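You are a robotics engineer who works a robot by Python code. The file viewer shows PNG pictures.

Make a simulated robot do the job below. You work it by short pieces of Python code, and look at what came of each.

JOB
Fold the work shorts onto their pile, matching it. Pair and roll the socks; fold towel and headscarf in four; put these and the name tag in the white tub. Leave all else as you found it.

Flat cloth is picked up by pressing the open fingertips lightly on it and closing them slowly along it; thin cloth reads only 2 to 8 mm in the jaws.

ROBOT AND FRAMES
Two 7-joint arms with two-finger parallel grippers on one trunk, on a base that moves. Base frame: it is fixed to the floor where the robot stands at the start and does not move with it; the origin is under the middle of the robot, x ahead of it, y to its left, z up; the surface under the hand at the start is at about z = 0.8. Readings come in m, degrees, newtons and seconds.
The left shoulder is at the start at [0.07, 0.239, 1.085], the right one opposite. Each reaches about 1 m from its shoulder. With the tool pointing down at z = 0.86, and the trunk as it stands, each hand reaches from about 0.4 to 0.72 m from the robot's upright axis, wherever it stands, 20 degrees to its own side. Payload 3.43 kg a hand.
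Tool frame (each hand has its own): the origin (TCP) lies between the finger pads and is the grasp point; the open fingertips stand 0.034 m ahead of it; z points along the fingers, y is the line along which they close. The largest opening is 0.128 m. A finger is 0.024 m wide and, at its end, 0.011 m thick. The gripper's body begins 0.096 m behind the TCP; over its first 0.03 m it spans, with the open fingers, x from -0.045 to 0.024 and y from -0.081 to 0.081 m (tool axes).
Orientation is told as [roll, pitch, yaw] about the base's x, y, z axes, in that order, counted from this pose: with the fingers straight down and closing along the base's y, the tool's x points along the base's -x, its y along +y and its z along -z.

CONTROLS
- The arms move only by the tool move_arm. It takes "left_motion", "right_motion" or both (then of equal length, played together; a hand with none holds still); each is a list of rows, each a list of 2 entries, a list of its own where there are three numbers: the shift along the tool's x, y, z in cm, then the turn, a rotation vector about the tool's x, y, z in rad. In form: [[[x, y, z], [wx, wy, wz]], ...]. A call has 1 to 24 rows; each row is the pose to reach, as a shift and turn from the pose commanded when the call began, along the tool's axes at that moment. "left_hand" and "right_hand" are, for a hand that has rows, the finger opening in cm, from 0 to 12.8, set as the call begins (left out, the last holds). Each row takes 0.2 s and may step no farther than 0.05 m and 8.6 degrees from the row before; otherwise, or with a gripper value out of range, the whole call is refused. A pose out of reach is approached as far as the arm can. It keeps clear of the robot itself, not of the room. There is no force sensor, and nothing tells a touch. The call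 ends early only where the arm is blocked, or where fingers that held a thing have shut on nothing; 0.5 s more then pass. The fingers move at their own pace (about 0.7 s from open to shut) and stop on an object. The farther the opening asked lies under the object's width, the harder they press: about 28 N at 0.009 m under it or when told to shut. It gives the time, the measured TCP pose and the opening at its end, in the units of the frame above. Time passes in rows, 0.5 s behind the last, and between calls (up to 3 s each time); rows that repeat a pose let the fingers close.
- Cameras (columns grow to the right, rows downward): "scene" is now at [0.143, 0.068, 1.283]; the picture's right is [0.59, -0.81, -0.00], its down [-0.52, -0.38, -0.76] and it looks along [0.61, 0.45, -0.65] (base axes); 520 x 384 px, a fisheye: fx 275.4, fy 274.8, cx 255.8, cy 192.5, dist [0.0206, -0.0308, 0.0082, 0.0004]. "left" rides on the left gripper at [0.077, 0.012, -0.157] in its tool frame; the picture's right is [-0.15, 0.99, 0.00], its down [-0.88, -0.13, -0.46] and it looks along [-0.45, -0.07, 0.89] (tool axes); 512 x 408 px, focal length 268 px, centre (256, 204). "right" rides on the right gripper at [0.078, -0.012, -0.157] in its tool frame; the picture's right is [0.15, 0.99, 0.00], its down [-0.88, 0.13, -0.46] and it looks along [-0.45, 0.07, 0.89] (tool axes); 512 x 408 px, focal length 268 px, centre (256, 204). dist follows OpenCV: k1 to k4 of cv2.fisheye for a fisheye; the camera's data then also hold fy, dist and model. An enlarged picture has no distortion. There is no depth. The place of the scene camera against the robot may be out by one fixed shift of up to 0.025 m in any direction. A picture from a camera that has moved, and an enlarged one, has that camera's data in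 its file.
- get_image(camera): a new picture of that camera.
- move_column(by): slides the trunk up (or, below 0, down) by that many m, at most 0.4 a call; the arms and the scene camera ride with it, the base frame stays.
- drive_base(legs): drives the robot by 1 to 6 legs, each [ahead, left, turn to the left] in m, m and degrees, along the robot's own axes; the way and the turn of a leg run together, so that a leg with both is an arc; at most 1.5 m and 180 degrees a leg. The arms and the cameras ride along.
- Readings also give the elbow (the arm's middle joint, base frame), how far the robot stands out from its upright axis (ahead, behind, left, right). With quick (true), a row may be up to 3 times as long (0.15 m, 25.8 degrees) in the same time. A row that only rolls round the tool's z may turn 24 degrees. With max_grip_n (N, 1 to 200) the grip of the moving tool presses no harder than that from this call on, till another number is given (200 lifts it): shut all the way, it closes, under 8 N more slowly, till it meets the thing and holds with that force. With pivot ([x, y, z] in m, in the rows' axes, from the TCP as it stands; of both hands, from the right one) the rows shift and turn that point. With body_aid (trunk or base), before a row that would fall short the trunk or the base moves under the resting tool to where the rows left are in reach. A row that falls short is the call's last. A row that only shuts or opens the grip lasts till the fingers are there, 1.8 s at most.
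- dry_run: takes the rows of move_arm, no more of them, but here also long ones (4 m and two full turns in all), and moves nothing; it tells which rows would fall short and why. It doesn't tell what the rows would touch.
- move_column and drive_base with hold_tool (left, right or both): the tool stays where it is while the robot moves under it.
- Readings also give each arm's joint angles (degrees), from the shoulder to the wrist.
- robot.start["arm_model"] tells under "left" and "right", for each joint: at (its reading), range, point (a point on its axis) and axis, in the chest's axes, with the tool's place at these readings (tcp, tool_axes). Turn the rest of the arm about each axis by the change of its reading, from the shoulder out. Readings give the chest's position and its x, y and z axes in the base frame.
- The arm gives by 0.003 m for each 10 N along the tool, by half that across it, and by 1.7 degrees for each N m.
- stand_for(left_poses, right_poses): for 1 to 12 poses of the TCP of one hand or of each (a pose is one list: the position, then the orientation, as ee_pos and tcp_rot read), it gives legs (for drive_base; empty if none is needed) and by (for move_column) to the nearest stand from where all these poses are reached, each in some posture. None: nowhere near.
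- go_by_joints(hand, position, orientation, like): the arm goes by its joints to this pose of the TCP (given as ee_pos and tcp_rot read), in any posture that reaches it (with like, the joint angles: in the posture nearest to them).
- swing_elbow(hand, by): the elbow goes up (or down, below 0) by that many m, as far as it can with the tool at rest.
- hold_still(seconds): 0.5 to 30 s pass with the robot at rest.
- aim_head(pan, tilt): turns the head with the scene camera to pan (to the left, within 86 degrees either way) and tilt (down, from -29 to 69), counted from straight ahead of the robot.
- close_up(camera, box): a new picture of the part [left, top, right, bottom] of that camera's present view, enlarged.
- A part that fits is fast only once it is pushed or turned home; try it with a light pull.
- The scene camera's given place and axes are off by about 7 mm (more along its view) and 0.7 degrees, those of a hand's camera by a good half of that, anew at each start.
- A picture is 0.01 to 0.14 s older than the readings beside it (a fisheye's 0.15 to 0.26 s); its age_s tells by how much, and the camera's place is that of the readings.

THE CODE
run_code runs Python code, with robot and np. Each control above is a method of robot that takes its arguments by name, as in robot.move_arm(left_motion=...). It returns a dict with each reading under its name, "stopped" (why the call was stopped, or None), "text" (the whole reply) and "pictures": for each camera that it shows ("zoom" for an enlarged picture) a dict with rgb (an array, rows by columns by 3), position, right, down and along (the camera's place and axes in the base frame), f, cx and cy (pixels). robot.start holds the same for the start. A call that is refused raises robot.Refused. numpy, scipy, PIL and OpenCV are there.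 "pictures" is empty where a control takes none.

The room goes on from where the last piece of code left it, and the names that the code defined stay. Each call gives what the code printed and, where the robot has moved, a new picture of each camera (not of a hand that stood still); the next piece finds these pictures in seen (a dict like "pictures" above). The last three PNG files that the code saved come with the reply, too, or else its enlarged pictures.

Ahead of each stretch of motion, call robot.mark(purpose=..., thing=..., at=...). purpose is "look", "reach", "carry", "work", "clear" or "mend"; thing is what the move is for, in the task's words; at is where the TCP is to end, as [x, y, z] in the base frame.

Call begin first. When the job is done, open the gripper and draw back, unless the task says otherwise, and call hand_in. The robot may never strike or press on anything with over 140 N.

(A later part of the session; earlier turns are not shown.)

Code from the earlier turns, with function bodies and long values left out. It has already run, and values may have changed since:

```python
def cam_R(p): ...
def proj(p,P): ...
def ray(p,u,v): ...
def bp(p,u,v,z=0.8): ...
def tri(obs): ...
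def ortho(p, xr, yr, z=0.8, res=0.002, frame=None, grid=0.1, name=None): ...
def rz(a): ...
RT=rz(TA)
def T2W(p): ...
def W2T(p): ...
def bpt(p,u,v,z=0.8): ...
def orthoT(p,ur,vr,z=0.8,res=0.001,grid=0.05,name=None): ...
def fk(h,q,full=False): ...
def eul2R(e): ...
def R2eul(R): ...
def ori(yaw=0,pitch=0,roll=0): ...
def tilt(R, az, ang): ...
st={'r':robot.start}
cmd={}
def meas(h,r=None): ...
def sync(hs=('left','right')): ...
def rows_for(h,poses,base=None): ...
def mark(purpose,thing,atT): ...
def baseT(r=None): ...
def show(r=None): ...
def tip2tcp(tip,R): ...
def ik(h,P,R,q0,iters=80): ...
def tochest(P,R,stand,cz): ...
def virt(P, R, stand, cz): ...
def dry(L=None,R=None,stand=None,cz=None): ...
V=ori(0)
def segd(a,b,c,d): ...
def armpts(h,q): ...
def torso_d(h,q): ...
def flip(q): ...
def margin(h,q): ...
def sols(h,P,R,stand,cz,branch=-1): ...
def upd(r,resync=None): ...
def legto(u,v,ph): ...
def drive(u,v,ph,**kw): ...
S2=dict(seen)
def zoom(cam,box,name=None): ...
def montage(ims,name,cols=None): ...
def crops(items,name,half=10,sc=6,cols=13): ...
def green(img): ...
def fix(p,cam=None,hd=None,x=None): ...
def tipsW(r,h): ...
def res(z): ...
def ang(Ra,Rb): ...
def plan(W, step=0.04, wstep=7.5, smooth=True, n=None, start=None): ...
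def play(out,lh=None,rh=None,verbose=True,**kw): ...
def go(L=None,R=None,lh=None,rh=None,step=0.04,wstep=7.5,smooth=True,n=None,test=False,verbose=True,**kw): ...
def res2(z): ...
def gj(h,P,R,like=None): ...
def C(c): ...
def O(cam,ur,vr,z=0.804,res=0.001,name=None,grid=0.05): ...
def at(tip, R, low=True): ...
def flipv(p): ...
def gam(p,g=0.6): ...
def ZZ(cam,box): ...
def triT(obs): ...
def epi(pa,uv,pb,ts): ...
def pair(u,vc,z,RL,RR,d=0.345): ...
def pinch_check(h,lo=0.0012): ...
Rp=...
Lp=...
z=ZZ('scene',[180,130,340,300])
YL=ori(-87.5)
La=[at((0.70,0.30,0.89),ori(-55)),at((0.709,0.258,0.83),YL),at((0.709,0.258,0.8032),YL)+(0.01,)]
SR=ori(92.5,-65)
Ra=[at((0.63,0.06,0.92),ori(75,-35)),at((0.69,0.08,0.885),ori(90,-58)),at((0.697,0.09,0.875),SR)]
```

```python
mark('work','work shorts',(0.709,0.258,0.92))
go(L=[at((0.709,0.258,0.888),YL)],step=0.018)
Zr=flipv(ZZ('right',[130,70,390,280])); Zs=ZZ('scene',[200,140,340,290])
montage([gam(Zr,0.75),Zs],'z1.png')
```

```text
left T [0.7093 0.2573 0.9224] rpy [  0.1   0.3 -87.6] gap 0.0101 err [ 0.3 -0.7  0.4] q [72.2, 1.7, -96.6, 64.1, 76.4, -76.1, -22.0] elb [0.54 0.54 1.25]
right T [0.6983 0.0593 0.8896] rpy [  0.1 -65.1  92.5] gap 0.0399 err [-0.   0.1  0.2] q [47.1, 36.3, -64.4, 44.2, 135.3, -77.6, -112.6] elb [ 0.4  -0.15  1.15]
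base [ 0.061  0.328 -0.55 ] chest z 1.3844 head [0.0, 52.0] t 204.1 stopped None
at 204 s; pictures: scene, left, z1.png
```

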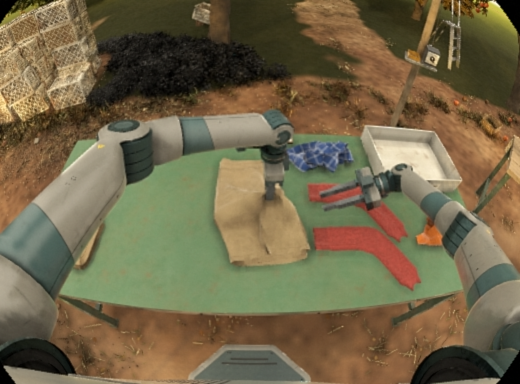

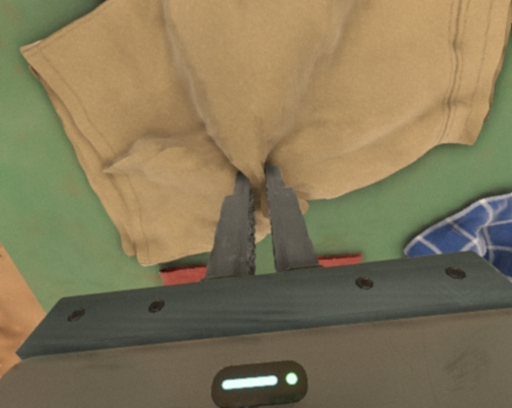

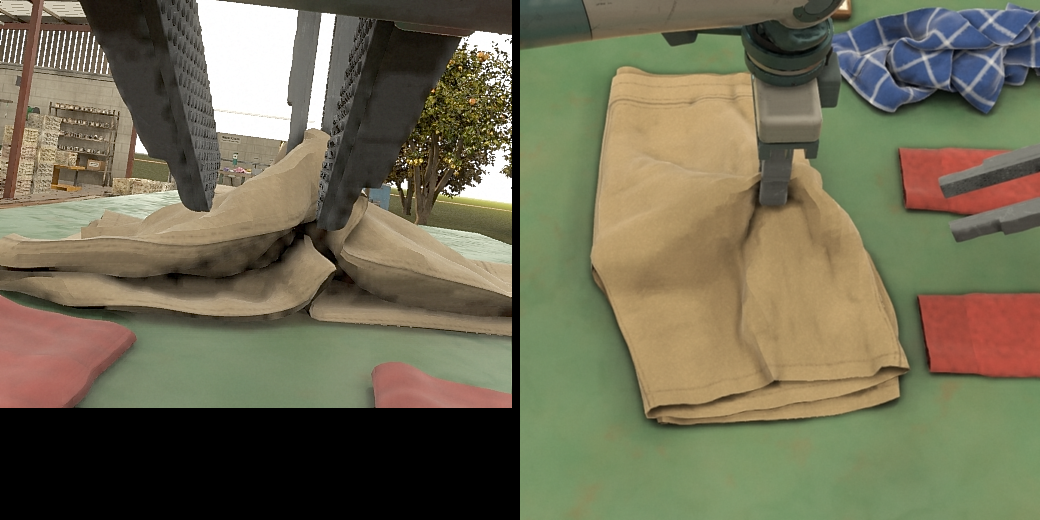

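```python
mark('mend','work shorts',(0.709,0.258,0.838))
go(L=[at((0.709,0.258,0.8045),YL)],step=0.02,verbose=False)
go(L=[cmd['left']],lh=9.0,n=4,max_grip_n=30)
Zr=flipv(ZZ('right',[100,70,420,280])); Zs=ZZ('scene',[200,140,340,290])
montage([gam(Zr,0.75),Zs],'z1.png')
```

```text
left T [0.7094 0.2572 0.8391] rpy [  0.   -0.1 -87.6] gap 0.0899 err [ 0.4 -0.8  0.6] q [65.8, -2.2, -99.2, 52.1, 74.7, -69.0, -28.1] elb [0.52 0.51 1.2 ]
right T [0.6981 0.0593 0.8897] rpy [  0.1 -65.1  92.5] gap 0.0399 err [-0.2  0.1  0.3] q [47.1, 36.2, -64.4, 44.0, 135.3, -77.7, -112.6] elb [ 0.4  -0.15  1.15]
base [ 0.061  0.328 -0.55 ] chest z 1.3846 head [0.0, 52.0] t 207.1 stopped None
at 207 s; pictures: scene, left, z1.png
```

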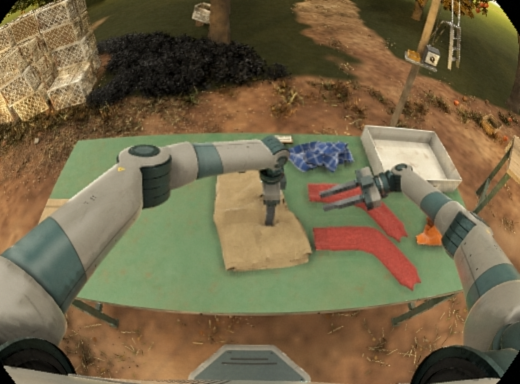

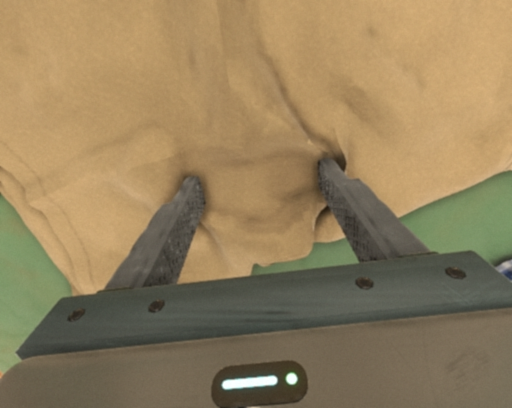

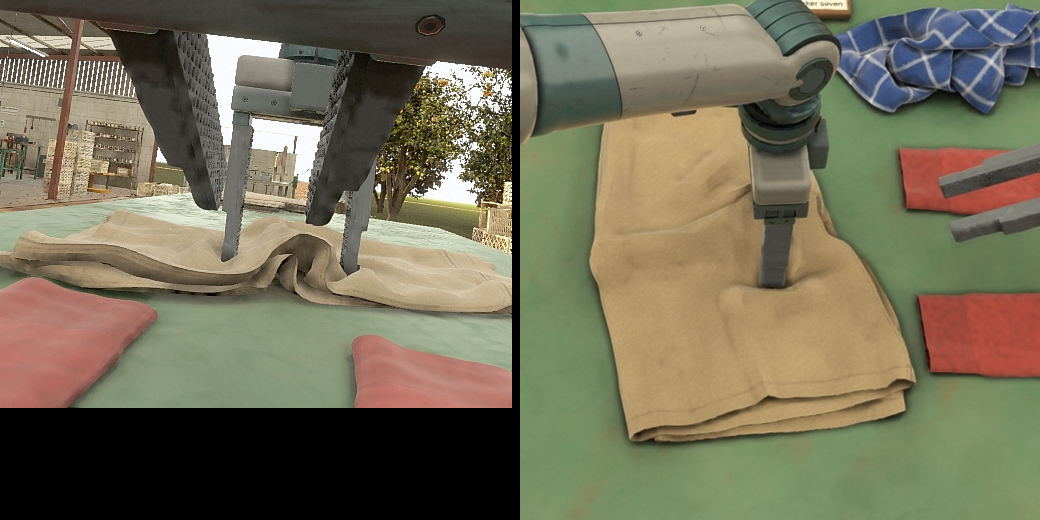

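```python
go(L=[at((0.709,0.258,0.804),YL)],lh=12.4,n=3,verbose=False)
La=[at((0.709,0.26,0.85),YL)+(0.02,),at((0.70,0.36,0.90),ori(-50)),at((0.70,0.50,0.90),tilt(ori(0),-90,10))]
Ra=[at((0.697,0.09,0.89),ori(85,-58)),at((0.69,0.10,0.91),ori(45,-25)),at((0.69,0.11,0.90),tilt(ori(0),90,10))]
go(L=La,R=Ra,test=True)
mark('reach','work shorts',La[-1][0])
go(L=La,R=Ra)
z=ZZ('scene',[180,130,340,300])
montage([z,orthoT(z,(0.42,1.0),(0.1,0.55),0.806,0.001),ZZ('right',[230,0,512,260])],'o.png')
```

```text
16 rows: every row is in reach
left T [0.6994 0.5064 0.9342] rpy [-9.9 -0.2  0.1] gap 0.1239 err [-0.6  0.5  0.7] q [66.1, 36.4, -85.2, 87.5, 77.1, -71.7, 50.8] elb [0.47 0.79 1.24]
right T [0.6898 0.1048 0.9346] rpy [10.  -0.1  0.1] gap 0.0399 err [-0.2  0.7  1.1] q [70.3, 39.8, -92.3, 88.8, 81.3, -67.1, 48.9] elb [ 0.46 -0.17  1.27]
base [ 0.061  0.328 -0.55 ] chest z 1.3846 head [0.0, 52.0] t 212.6 stopped None
at 213 s; pictures: scene, right, left, o.png
```

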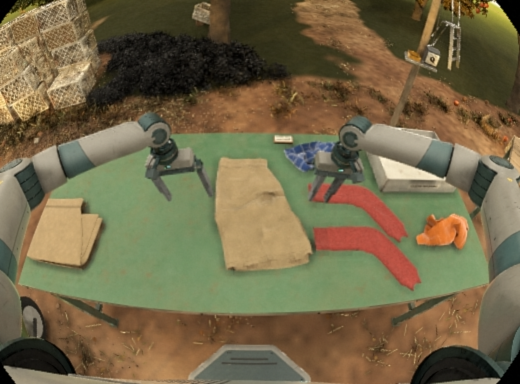

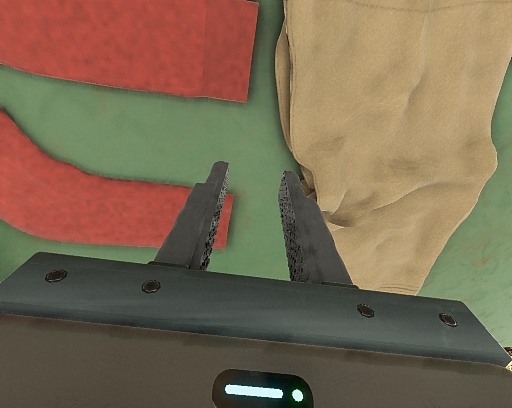

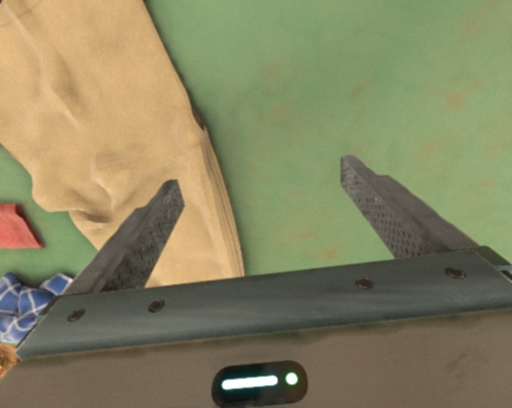

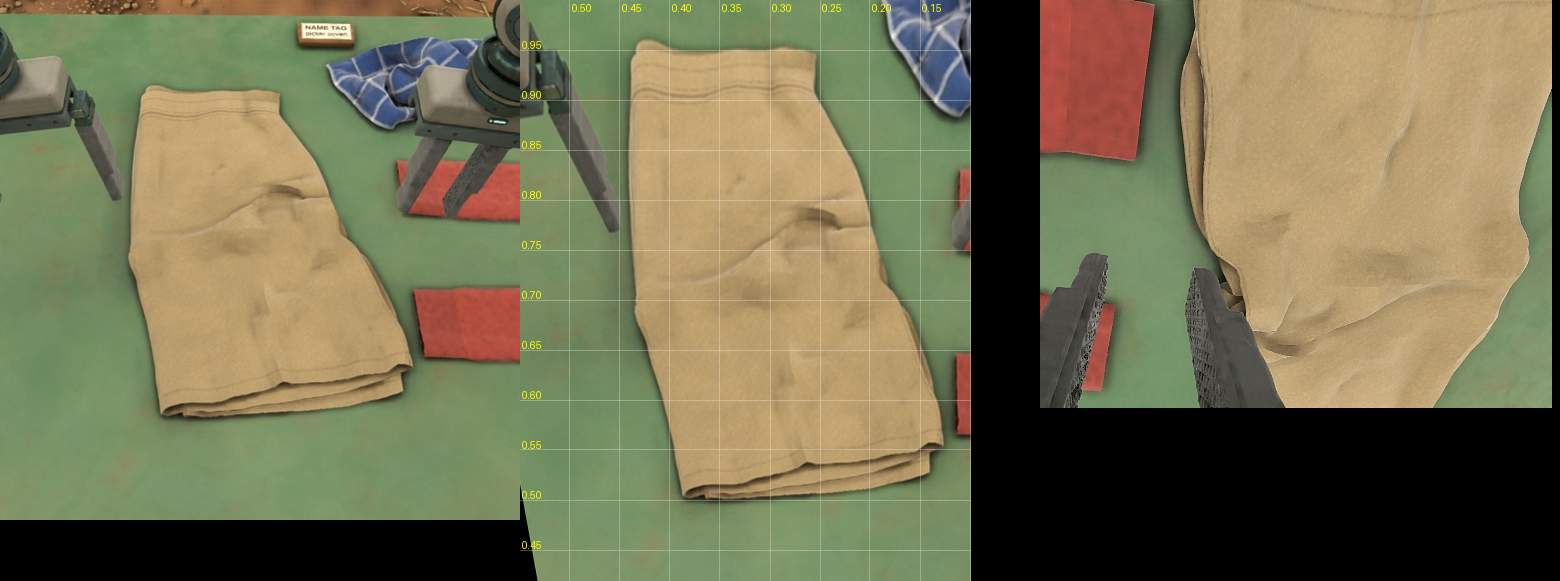

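```python
Za=ZZ('right',[270,120,370,240]); Zb=ZZ('left',[20,150,140,260]); Zc=ZZ('scene',[265,180,310,230]); Zd=ZZ('left',[150,80,260,200])
montage([orthoT(Za,(0.66,0.80),(0.14,0.28),0.807,0.0003,0.02),orthoT(Zb,(0.66,0.80),(0.14,0.28),0.807,0.0003,0.02),orthoT(Zc,(0.66,0.80),(0.14,0.28),0.807,0.0003,0.02),orthoT(Zd,(0.64,0.78),(0.35,0.49),0.807,0.0003,0.02)],'o.png',2)
```

```text
at 213 s; pictures: o.png
```

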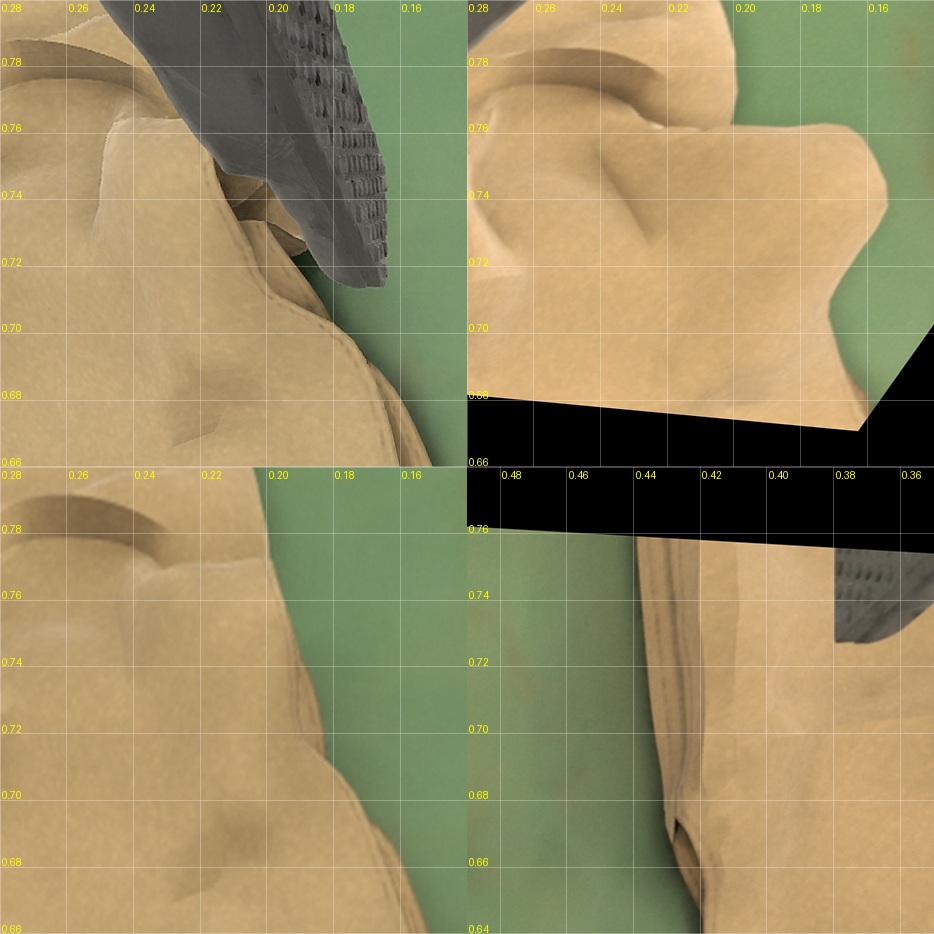

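```python
GL=tilt(ori(0),-20,14); GL=ori(0,-14)
La=[at((0.84,0.33,0.86),GL),at((0.868,0.30,0.83),GL),at((0.868,0.30,0.8075),GL)+(0.012,),at((0.878,0.303,0.8075),GL)+(0.012,)]
Ra=[at((0.66,0.19,0.86),ori(0)),at((0.64,0.205,0.83),ori(0)),at((0.64,0.205,0.8045),ori(0))+(0.012,),at((0.603,0.212,0.8045),ori(-6))+(0.012,)]
go(L=La,R=Ra,test=True,smooth=False)
```

```text
13 rows: left hand would fall short: row 8, 9, 10, 11, 12, 13 (row 8: the arm is stretched; short by 0.012 m and 0.0 degrees; the last pose is in reach with the trunk moved by -0.1 m; with body_aid the robot looks for a place from which the rows are in reach)
at 213 s; pictures: scene
```

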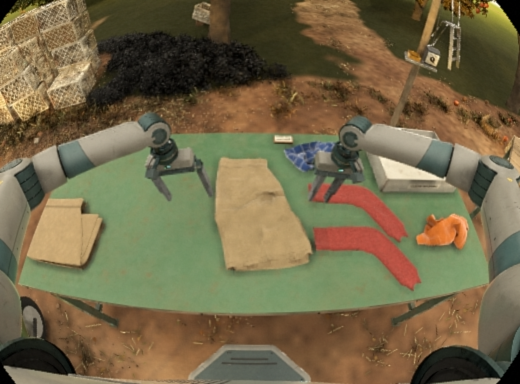

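```python
GL=ori(0,-28)
La=[at((0.81,0.33,0.865),GL),at((0.845,0.29,0.835),GL),at((0.845,0.29,0.8098),GL)+(0.012,),at((0.855,0.293,0.8098),GL)+(0.012,)]
go(L=La,R=Ra,test=True,smooth=False)
mark('mend','work shorts',Ra[-1][0])
go(L=La,R=Ra,smooth=False,lh=5,rh=4)
z=ZZ('scene',[180,130,340,300])
montage([z,orthoT(z,(0.42,1.0),(0.1,0.55),0.806,0.001),ZZ('left',[60,0,400,200])],'o.png')
```

```text
12 rows: every row is in reach
left T [0.839  0.2924 0.8406] rpy [ -0.  -28.1  -0. ] gap 0.0504 err [-0.1 -0.6  0.8] q [61.5, -1.0, -92.1, 46.5, 42.2, -54.6, 65.0] elb [0.51 0.52 1.18]
right T [0.6037 0.2117 0.8396] rpy [ 0.1 -0.2 -5.7] gap 0.0399 err [ 0.7 -0.3  1.1] q [63.7, 26.4, -100.4, 93.7, 63.2, -70.6, 79.7] elb [ 0.48 -0.08  1.2 ]
base [ 0.061  0.328 -0.55 ] chest z 1.3838 head [0.0, 52.0] t 215.6 stopped None
at 216 s; pictures: scene, right, left, o.png
```

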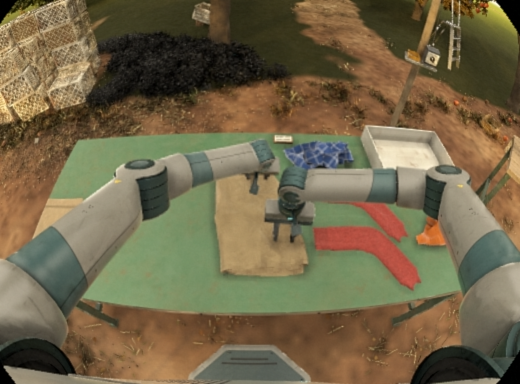

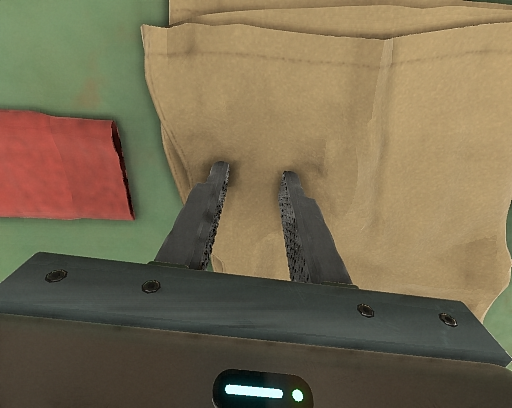

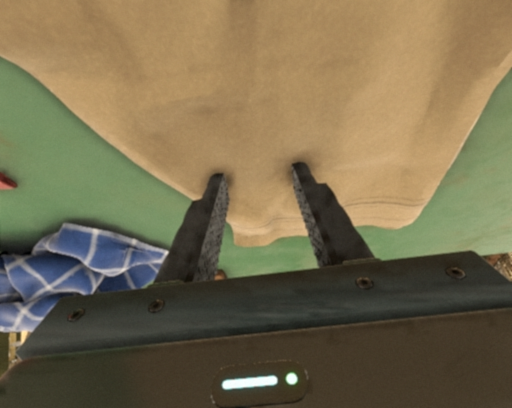

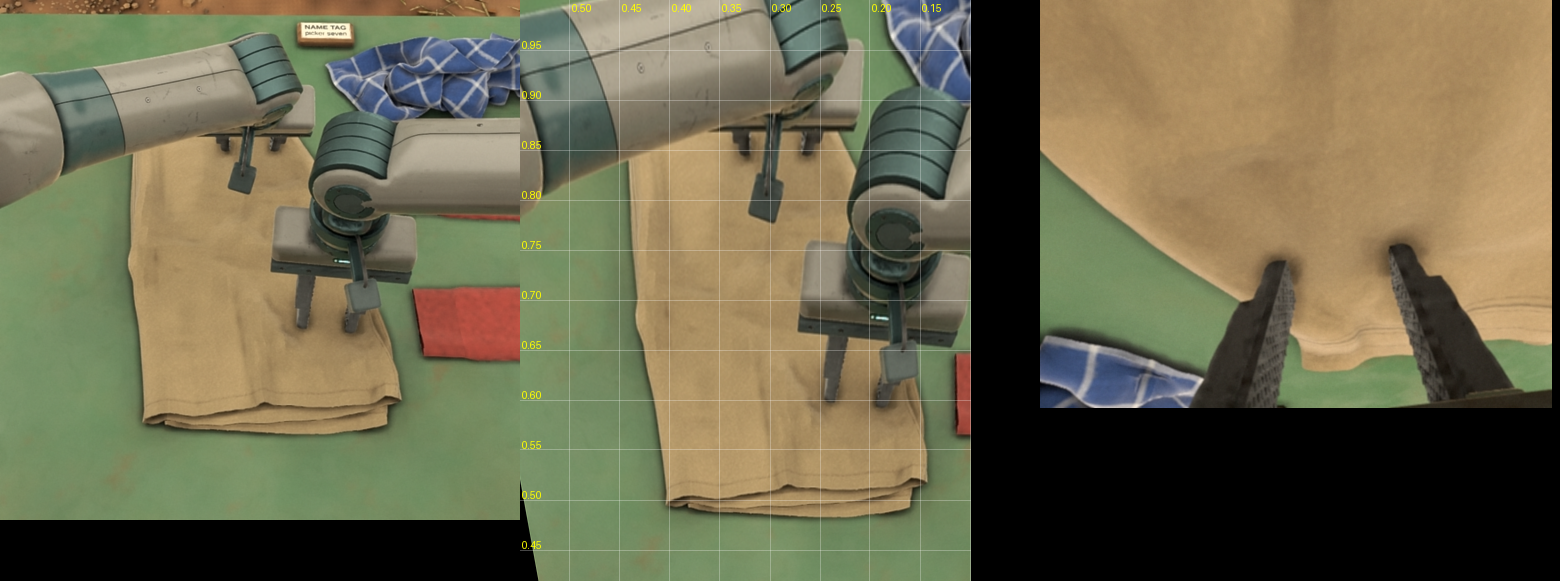

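```python
La=[at((0.85,0.295,0.845),GL)+(0.02,),at((0.76,0.38,0.87),ori(0,-10)),at((0.708,0.415,0.84),V)]
Ra=[at((0.607,0.211,0.835),ori(-5))+(0.02,),at((0.68,0.20,0.86),ori(0)),at((0.708,0.205,0.84),ori(5))]
mark('reach','work shorts',La[-1][0])
go(L=La,R=Ra,lh=5.8,rh=5.8)
Za=ZZ('right',[160,70,360,240]); Zb=ZZ('left',[160,70,360,240])
montage([orthoT(Zb,(0.62,0.78),(0.34,0.50),0.806,0.0003,0.02),orthoT(Za,(0.62,0.78),(0.12,0.28),0.806,0.0003,0.02)],'o.png')
```

```text
left T [0.7079 0.4153 0.8744] rpy [0.  0.  0.1] gap 0.0575 err [-0.1  0.3  0.4] q [63.8, 19.8, -88.6, 75.2, 67.5, -76.6, 58.1] elb [0.5  0.67 1.2 ]
right T [0.7082 0.2048 0.8746] rpy [0.1 0.1 4.9] gap 0.058 err [ 0.2 -0.2  0.6] q [69.1, 21.5, -97.9, 75.8, 74.0, -70.4, 53.2] elb [ 0.51 -0.05  1.24]
base [ 0.061  0.328 -0.55 ] chest z 1.3852 head [0.0, 52.0] t 217.6 stopped None
at 218 s; pictures: scene, right, left, o.png
```

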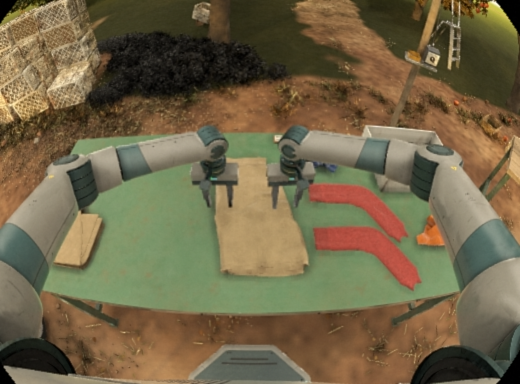

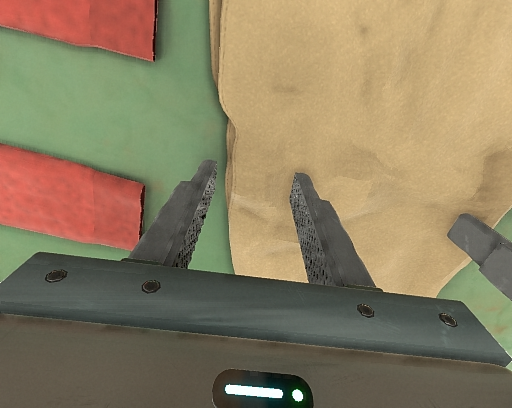

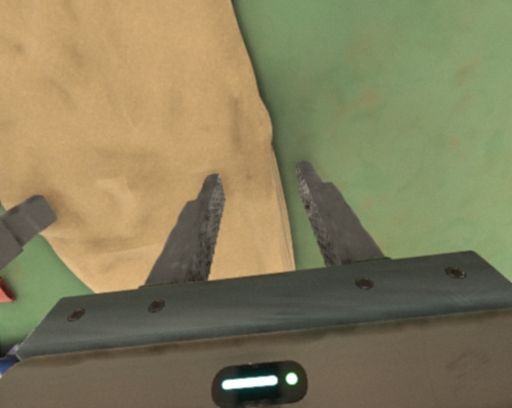

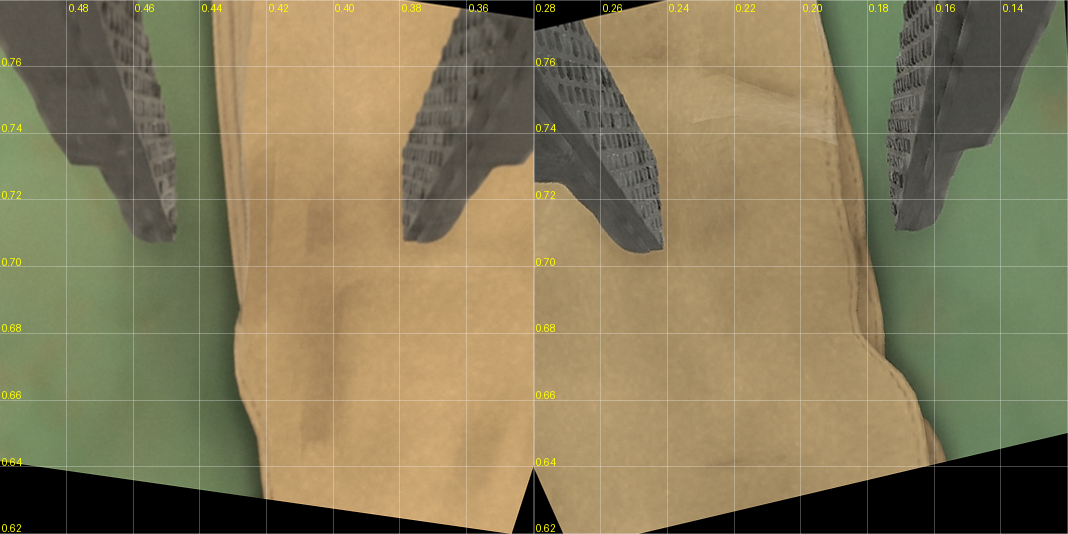

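```python
ZT=0.8005
def edge_pose(inner,az,g,R_,th_cloth=0.005,press=0.0008,thmax=16):
    # inner: (u,v) of the inner pad's tip; az: direction from the edge into the cloth
    s_=min(np.sin(np.radians(thmax)),th_cloth/(g+0.007)); th=np.degrees(np.arcsin(s_))
    zo=ZT-press+0.007*s_; d=np.array([np.cos(np.radians(az)),np.sin(np.radians(az))])
    c=np.array(inner)-d*g/2*np.sqrt(1-s_*s_)
    return at((c[0],c[1],zo+g/2*s_),tilt(R_,az,th))
def lifted(p,dz): return (p[0]+np.array([0,0,dz]),p[1])
EL=lambda g: edge_pose((0.706,0.383),-88,g,ori(2))
ER=lambda g: edge_pose((0.706,0.228),97,g,ori(7))
mark('reach','work shorts',EL(0.054)[0])
go(L=[lifted(EL(0.054),0.012),EL(0.054)+(0.007,)],R=[lifted(ER(0.054),0.012),ER(0.054)+(0.007,)],lh=5.4,rh=5.4,step=0.015)
gs=np.maximum(0.054-0.003*np.arange(1,15)-0.001,0.012)
mark('work','work shorts',EL(0.012)[0])
play({'left':[EL(g) for g in gs],'right':[ER(g) for g in gs]},lh=0,rh=0,max_grip_n=7.9)
montage([ZZ('left',[180,90,340,220]),ZZ('right',[180,90,340,220]),ZZ('scene',[200,160,320,260])],'z1.png')
```

```text
left T [0.7052 0.4134 0.837 ] rpy [-4.8 -0.   2.1] gap 0.0546 err [0.2 0.7 0.6] q [59.6, 20.3, -86.7, 72.1, 67.2, -70.4, 56.1] elb [0.49 0.68 1.18]
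right T [0.7099 0.1988 0.837 ] rpy [ 4.8 -0.1  7. ] gap 0.054 err [0.3 0.3 0.6] q [65.0, 22.1, -96.2, 71.0, 75.4, -64.7, 44.9] elb [ 0.5  -0.05  1.21]
base [ 0.061  0.328 -0.55 ] chest z 1.3851 head [0.0, 52.0] t 219.4 stopped None
left T [0.7054 0.3979 0.8374] rpy [-15.2   0.1   2.2] gap 0.0137 err [-0.1  0.2  1.5] q [57.3, 22.7, -83.2, 72.7, 72.5, -63.2, 50.7] elb [0.48 0.7  1.17]
right T [0.7076 0.2137 0.8372] rpy [15.3  0.   7. ] gap 0.0082 err [-0.2  0.3  1.3] q [61.8, 24.3, -90.8, 70.2, 81.9, -60.1, 36.9] elb [ 0.48 -0.06  1.19]
base [ 0.061  0.328 -0.55 ] chest z 1.3841 head [0.0, 52.0] t 222.7 stopped None
at 223 s; pictures: scene, right, left, z1.png
```

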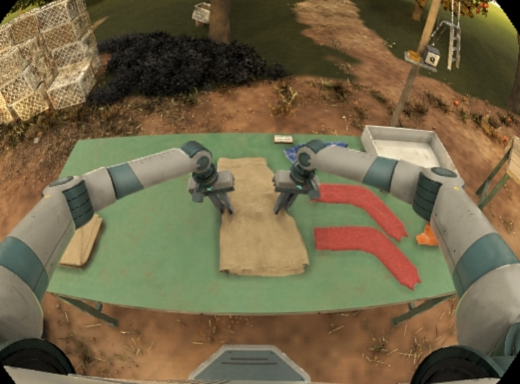

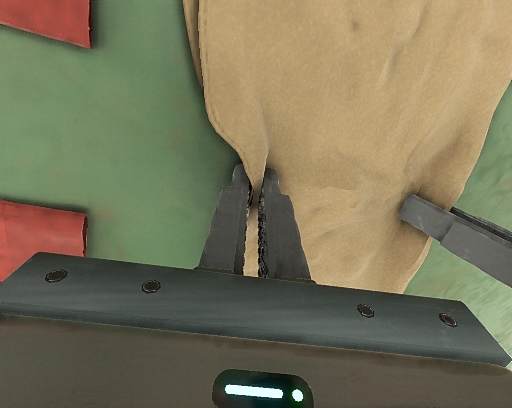

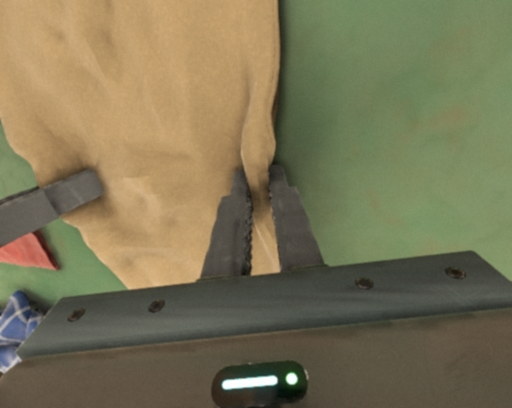

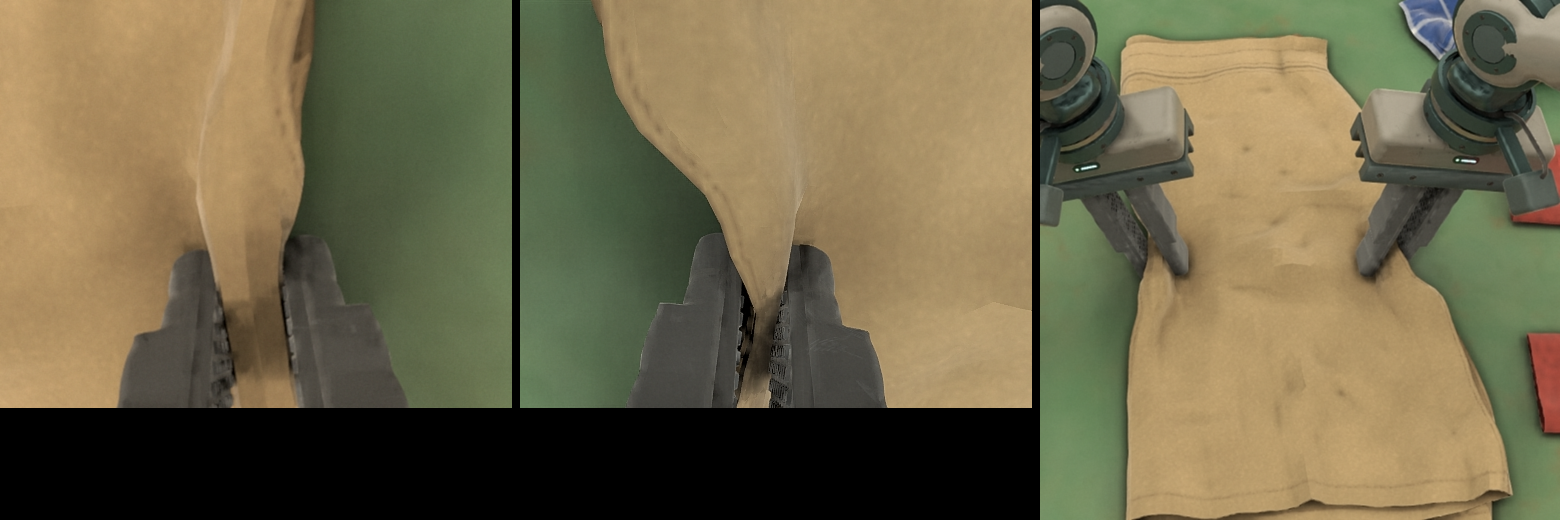

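```python
go(L=[cmd['left']],R=[cmd['right']],lh=0,rh=0,n=1,max_grip_n=200)
def hang(u,vc,z,t,roll=0,d=0.164):
    return at((u,vc+d/2,z),tilt(ori(0),-90,t)),at((u,vc-d/2,z),tilt(ori(0),90,t))
W=[hang(0.707,0.306,0.83,22),hang(0.707,0.306,0.92,45)]
Lp,Rp=zip(*W)
go(L=Lp,R=Rp,test=True,step=0.02,wstep=6)
mark('carry','work shorts',Lp[-1][0])
go(L=Lp,R=Rp,step=0.02,wstep=6)
montage([ZZ('left',[120,30,400,260]),ZZ('right',[120,30,400,260]),ZZ('scene',[190,140,330,270])],'z1.png')
```

```text
left T [0.7056 0.3972 0.8375] rpy [-15.6   0.1   2.2] gap 0.0115 err [ 0.1 -0.6  1.6] q [57.1, 22.8, -83.0, 72.6, 72.7, -63.0, 50.4] elb [0.48 0.7  1.17]
right T [0.7077 0.2137 0.8374] rpy [15.1 -0.1  7.1] gap 0.0082 err [-0.1  0.4  1.5] q [61.9, 24.3, -90.9, 70.2, 81.7, -60.2, 37.1] elb [ 0.48 -0.06  1.19]
base [ 0.061  0.328 -0.55 ] chest z 1.3842 head [0.0, 52.0] t 223.5 stopped None
6 rows: every row is in reach
left T [0.7074 0.4119 0.9437] rpy [-44.8   0.2   0.3] gap 0.0078 err [ 0.4 -0.1 -0.3] q [51.8, 34.2, -67.1, 79.8, 98.6, -57.4, 27.7] elb [0.43 0.78 1.17]
right T [0.7079 0.2001 0.9448] rpy [45.  -0.1 -0.2] gap 0.005 err [0.9 0.2 0.8] q [56.0, 37.4, -74.4, 78.7, 106.5, -54.4, 22.3] elb [ 0.43 -0.15  1.19]
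base [ 0.061  0.328 -0.55 ] chest z 1.3855 head [0.0, 52.0] t 225.3 stopped None
at 226 s; pictures: scene, right, left, z1.png
```

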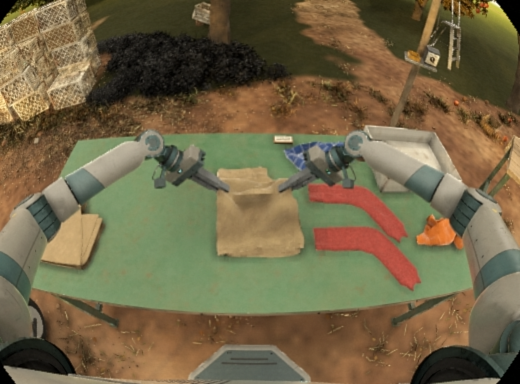

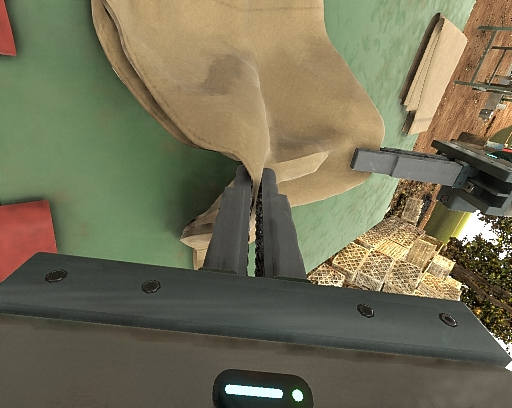

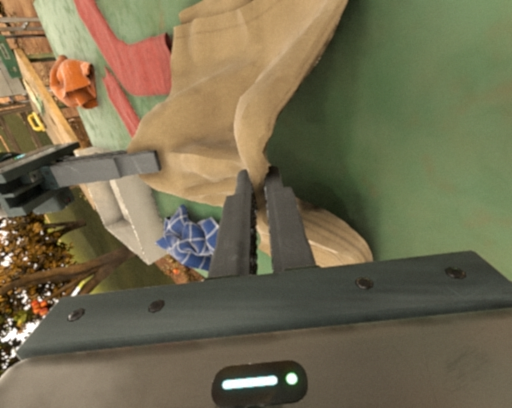

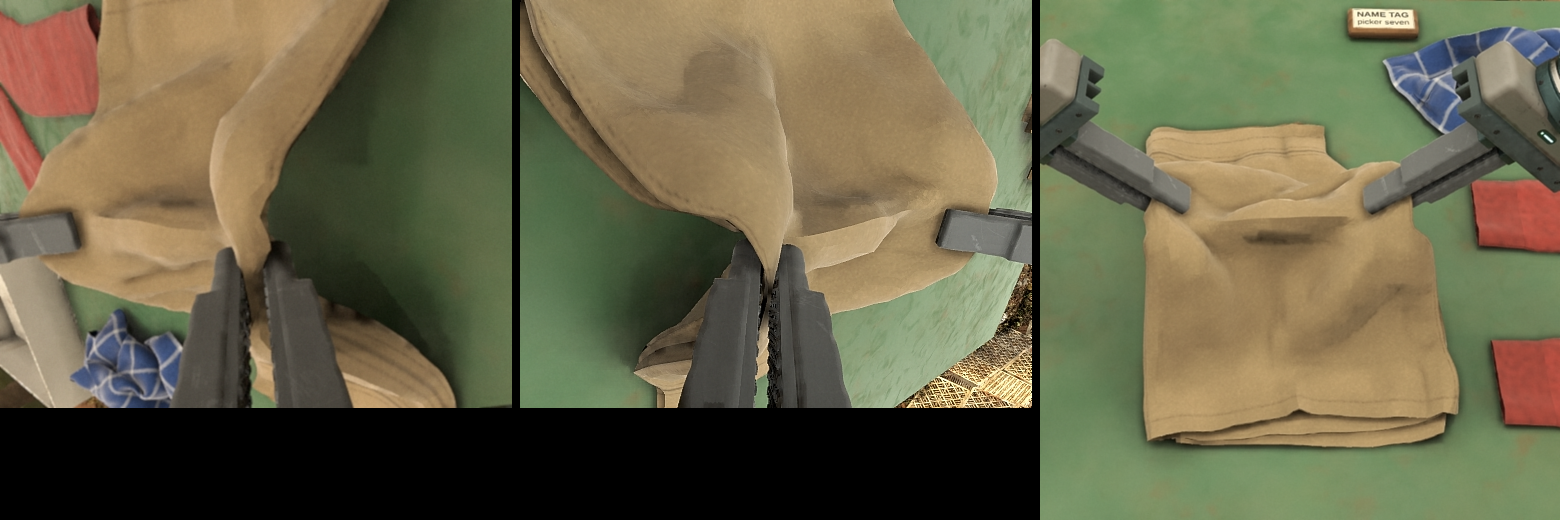

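```python
montage([gam(ZZ('right',[170,110,290,210]),0.7),gam(ZZ('right',[160,180,250,280]),0.7),gam(ZZ('left',[230,110,380,270]),0.7)],'z1.png')
```

```text
at 226 s; pictures: z1.png
```

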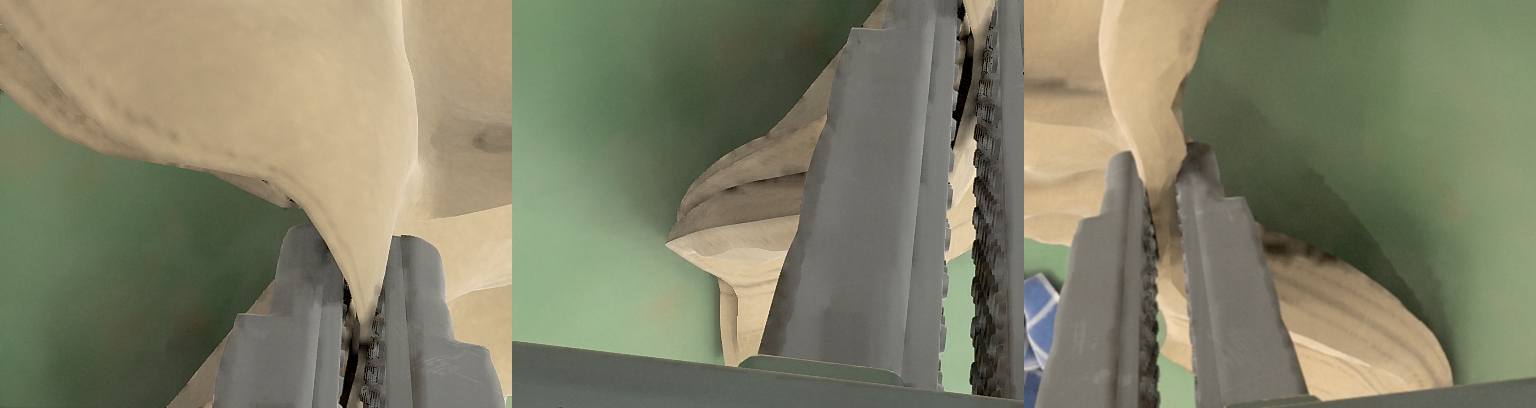

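```python
W=[hang(0.71,0.306,1.02,55,d=0.162),hang(0.75,0.306,1.105,58,d=0.162)]
Lp,Rp=zip(*W)
go(L=Lp,R=Rp,test=True,step=0.025)
mark('carry','work shorts',Lp[-1][0])
go(L=Lp,R=Rp,step=0.025)
montage([ZZ('left',[200,30,512,290]),ZZ('right',[0,30,312,290]),ZZ('scene',[190,100,330,230])],'z1.png')
```

```text
8 rows: every row is in reach
left T [0.7502 0.4153 1.1235] rpy [-57.8   0.2  -0. ] gap 0.0076 err [ 0.2 -0.6  0.5] q [59.8, 35.8, -57.3, 80.5, 112.4, -65.6, 28.4] elb [0.46 0.79 1.22]
right T [0.7498 0.1961 1.1238] rpy [57.8  0.   0.1] gap 0.005 err [-0.2 -0.   0.8] q [64.1, 39.4, -65.1, 79.0, 120.4, -63.6, 22.7] elb [ 0.45 -0.17  1.25]
base [ 0.061  0.328 -0.55 ] chest z 1.3848 head [0.0, 52.0] t 228.2 stopped None
at 229 s; pictures: scene, right, left, z1.png
```

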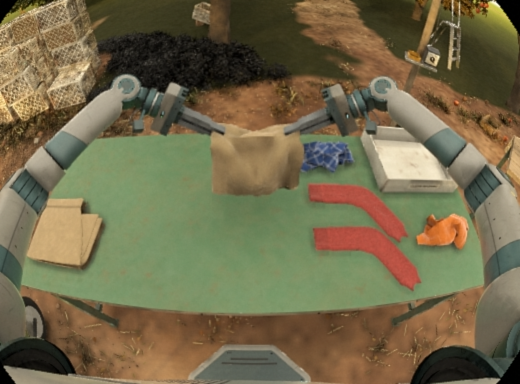

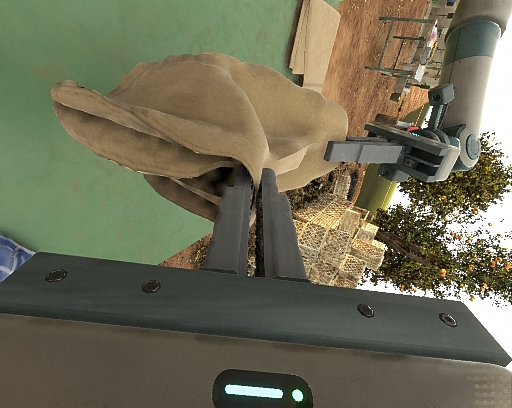

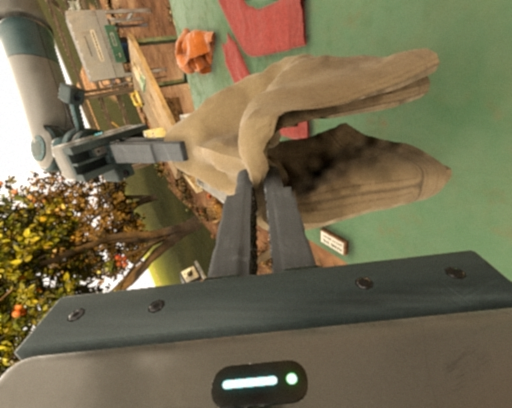

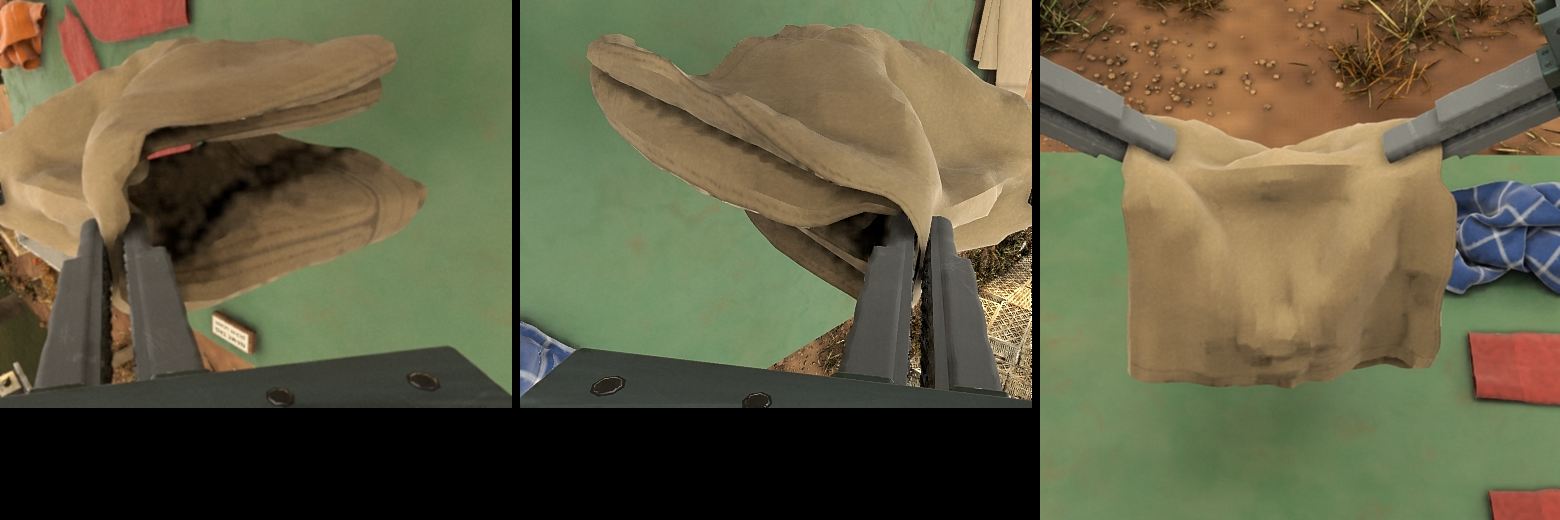

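```python
def handcam(h,P,R):
    p0=S2[h]; r=None
    P0=np.array([0.7342,0.6052,1.1922]) if h=='right' else np.array([0.7012,1.1801,1.1767]); Ra=eul2R([-0.2,0.2,-22.6]) if h=='right' else eul2R([-0.1,0.2,-22.5])
    M=RT@R@Ra.T@RT.T; q=dict(p0); q['position']=T2W(P)+M@(np.array(p0['position'])-T2W(P0))
    for k in('right','down','along'): q[k]=M@np.array(p0[k])
    return q
c1=handcam('right',np.array([0.5201,0.2155,1.3369]),eul2R([26.6,-23.9,38.9]))
for z in(0.3,0.45,0.6):
    print(z,[bpt(c1,*uv,z).round(2)[:2] for uv in[(345,140),(420,35),(475,17),(498,65),(370,173)]])
print('legs',[bpt(c1,*uv,0).round(2)[:2] for uv in[(372,8),(325,105)]])
sc=C('scene')
for z in(0.45,0.6): print([(bpt(sc,*uv,z)-[0.043,0,0]).round(2)[:2] for uv in[(21,280),(23,310),(24,335)]])
```

```text
0.3 [array([0.25, 1.79]), array([-0.3 ,  1.36]), array([-0.61,  1.5 ]), array([-0.86,  2.08]), array([0.16, 2.48])]
0.45 [array([0.28, 1.56]), array([-0.2 ,  1.18]), array([-0.47,  1.31]), array([-0.68,  1.81]), array([0.2 , 2.16])]
0.6 [array([0.31, 1.33]), array([-0.1 ,  1.01]), array([-0.32,  1.12]), array([-0.51,  1.54]), array([0.24, 1.84])]
legs [array([-0.23,  1.27]), array([0.22, 1.7 ])]
[array([0.43, 1.54]), array([0.27, 1.47]), array([0.14, 1.42])]
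[array([0.39, 1.38]), array([0.26, 1.31]), array([0.15, 1.27])]
at 229 s; pictures: none, as the robot has not moved
```

```python
def hang2(u,vc,z,t,roll,d=0.162,yaw=0):
    # t: lean from upright toward the ridge; roll: 0 pads level, 90 pads upright (camera below)
    RL=tilt(ori(-roll),-90,t); RR=tilt(ori(roll),90,t); Y=rz(yaw); c=np.array([u,vc,z])
    return at(c+Y@[0,d/2,0],Y@RL),at(c+Y@[0,-d/2,0],Y@RR)
path=[hang2(0.80,1.005,1.10,62,20),hang2(0.70,1.005,1.0,66,55),hang2(0.58,1.005,0.895,68,85),hang2(0.485,1.005,0.848,68,90)]
Lp,Rp=zip(*path)
for stand in[(0.10,0.85,0),(0.10,0.85,10),(0.14,0.87,5)]:
    print(stand,dry(list(Lp),list(Rp),stand,st['r']['chest position'][2]))
```

```text
(0.1, 0.85, 0) every row is in reach
(0.1, 0.85, 10) every row is in reach
(0.14, 0.87, 5) every row is in reach
at 232 s; pictures: scene
```

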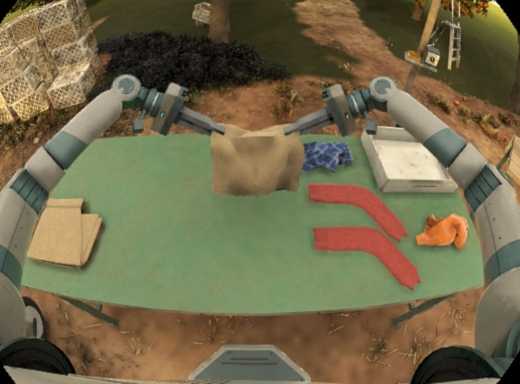

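```python
mark('carry','work shorts',(0.78,1.06,1.12))
drive(0.11,0.85,10)
Lp,Rp=zip(hang2(0.79,1.005,1.10,64,45))
go(L=Lp,R=Rp,test=True,step=0.025,wstep=6)
mark('carry','work shorts',Lp[-1][0])
go(L=Lp,R=Rp,step=0.025,wstep=6)
montage([ZZ('left',[130,0,512,300]),ZZ('right',[0,0,380,300]),ZZ('scene',[150,90,340,290])],'z1.png')
```

```text
9 rows: every row is in reach
left T [0.7902 1.1156 1.115 ] rpy [-55.7 -39.4 -23.3] gap 0.0076 err [ 0.2 -1.   0.1] q [60.3, 27.8, -47.5, 54.9, 116.9, -87.3, -38.2] elb [0.45 1.33 1.21]
right T [0.7896 0.8923 1.1148] rpy [ 55.3 -39.7  23.6] gap 0.005 err [-0.4 -1.1 -0.1] q [55.0, 39.1, -59.1, 90.0, 110.2, -48.5, -9.2] elb [0.55 0.43 1.2 ]
base [ 0.107  0.85  10.35 ] chest z 1.3853 head [0.0, 52.0] t 238.3 stopped None
at 239 s; pictures: scene, right, left, z1.png
```

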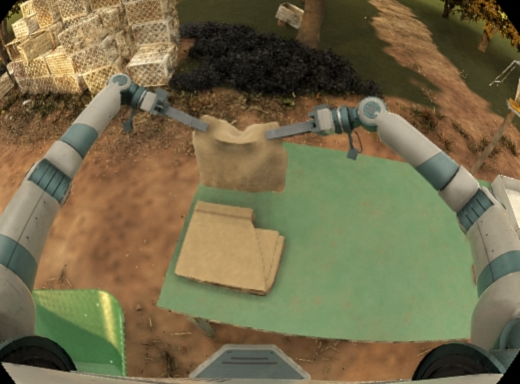

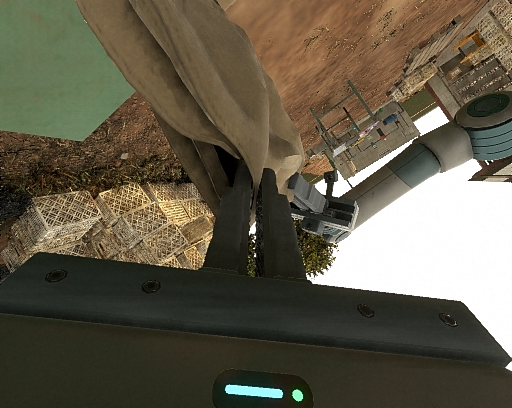

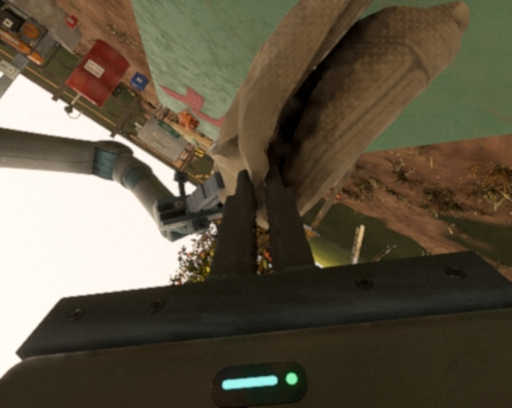

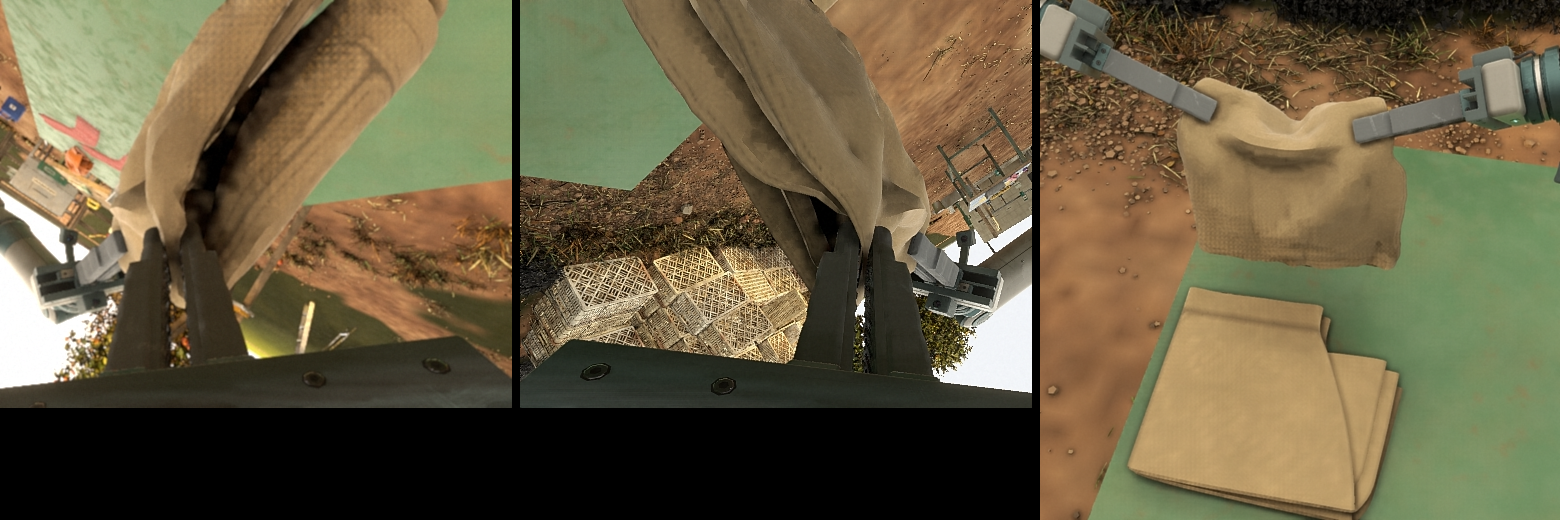

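```python
Zpile=ZZ('scene',[160,185,300,310]); Opile=orthoT(Zpile,(0.42,0.82),(0.80,1.20),0.822,0.0008)
D=0.177
path=[hang2(0.795,1.005,1.075,66,55,D),hang2(0.71,1.005,1.0,68,70,D),hang2(0.60,1.005,0.91,68,85,D),hang2(0.515,1.005,0.862,68,90,D)]
Lp,Rp=zip(*path)
go(L=Lp,R=Rp,test=True,step=0.022,wstep=6)
mark('carry','work shorts',Lp[-1][0])
go(L=Lp,R=Rp,step=0.022,wstep=6)
z=ZZ('scene',[150,175,310,325])
montage([Opile,orthoT(z,(0.42,0.82),(0.80,1.20),0.83,0.0008),z],'o.png')
```

```text
18 rows: every row is in reach
left T [0.5152 1.1237 0.8751] rpy [  0.8 -68.2 -90.8] gap 0.0078 err [ 0.2 -1.3  0.4] q [15.7, 42.7, -37.5, 83.3, 116.4, -73.3, -100.7] elb [0.2  1.39 1.08]
right T [0.5147 0.8855 0.8749] rpy [ -0.5 -68.2  90.2] gap 0.005 err [-0.3  0.6  0.2] q [13.1, 41.6, -58.1, 106.6, 97.0, -25.7, -71.6] elb [0.36 0.38 1.06]
base [ 0.107  0.85  10.35 ] chest z 1.3844 head [0.0, 52.0] t 246.3 stopped None
at 246 s; pictures: scene, right, left, o.png
```

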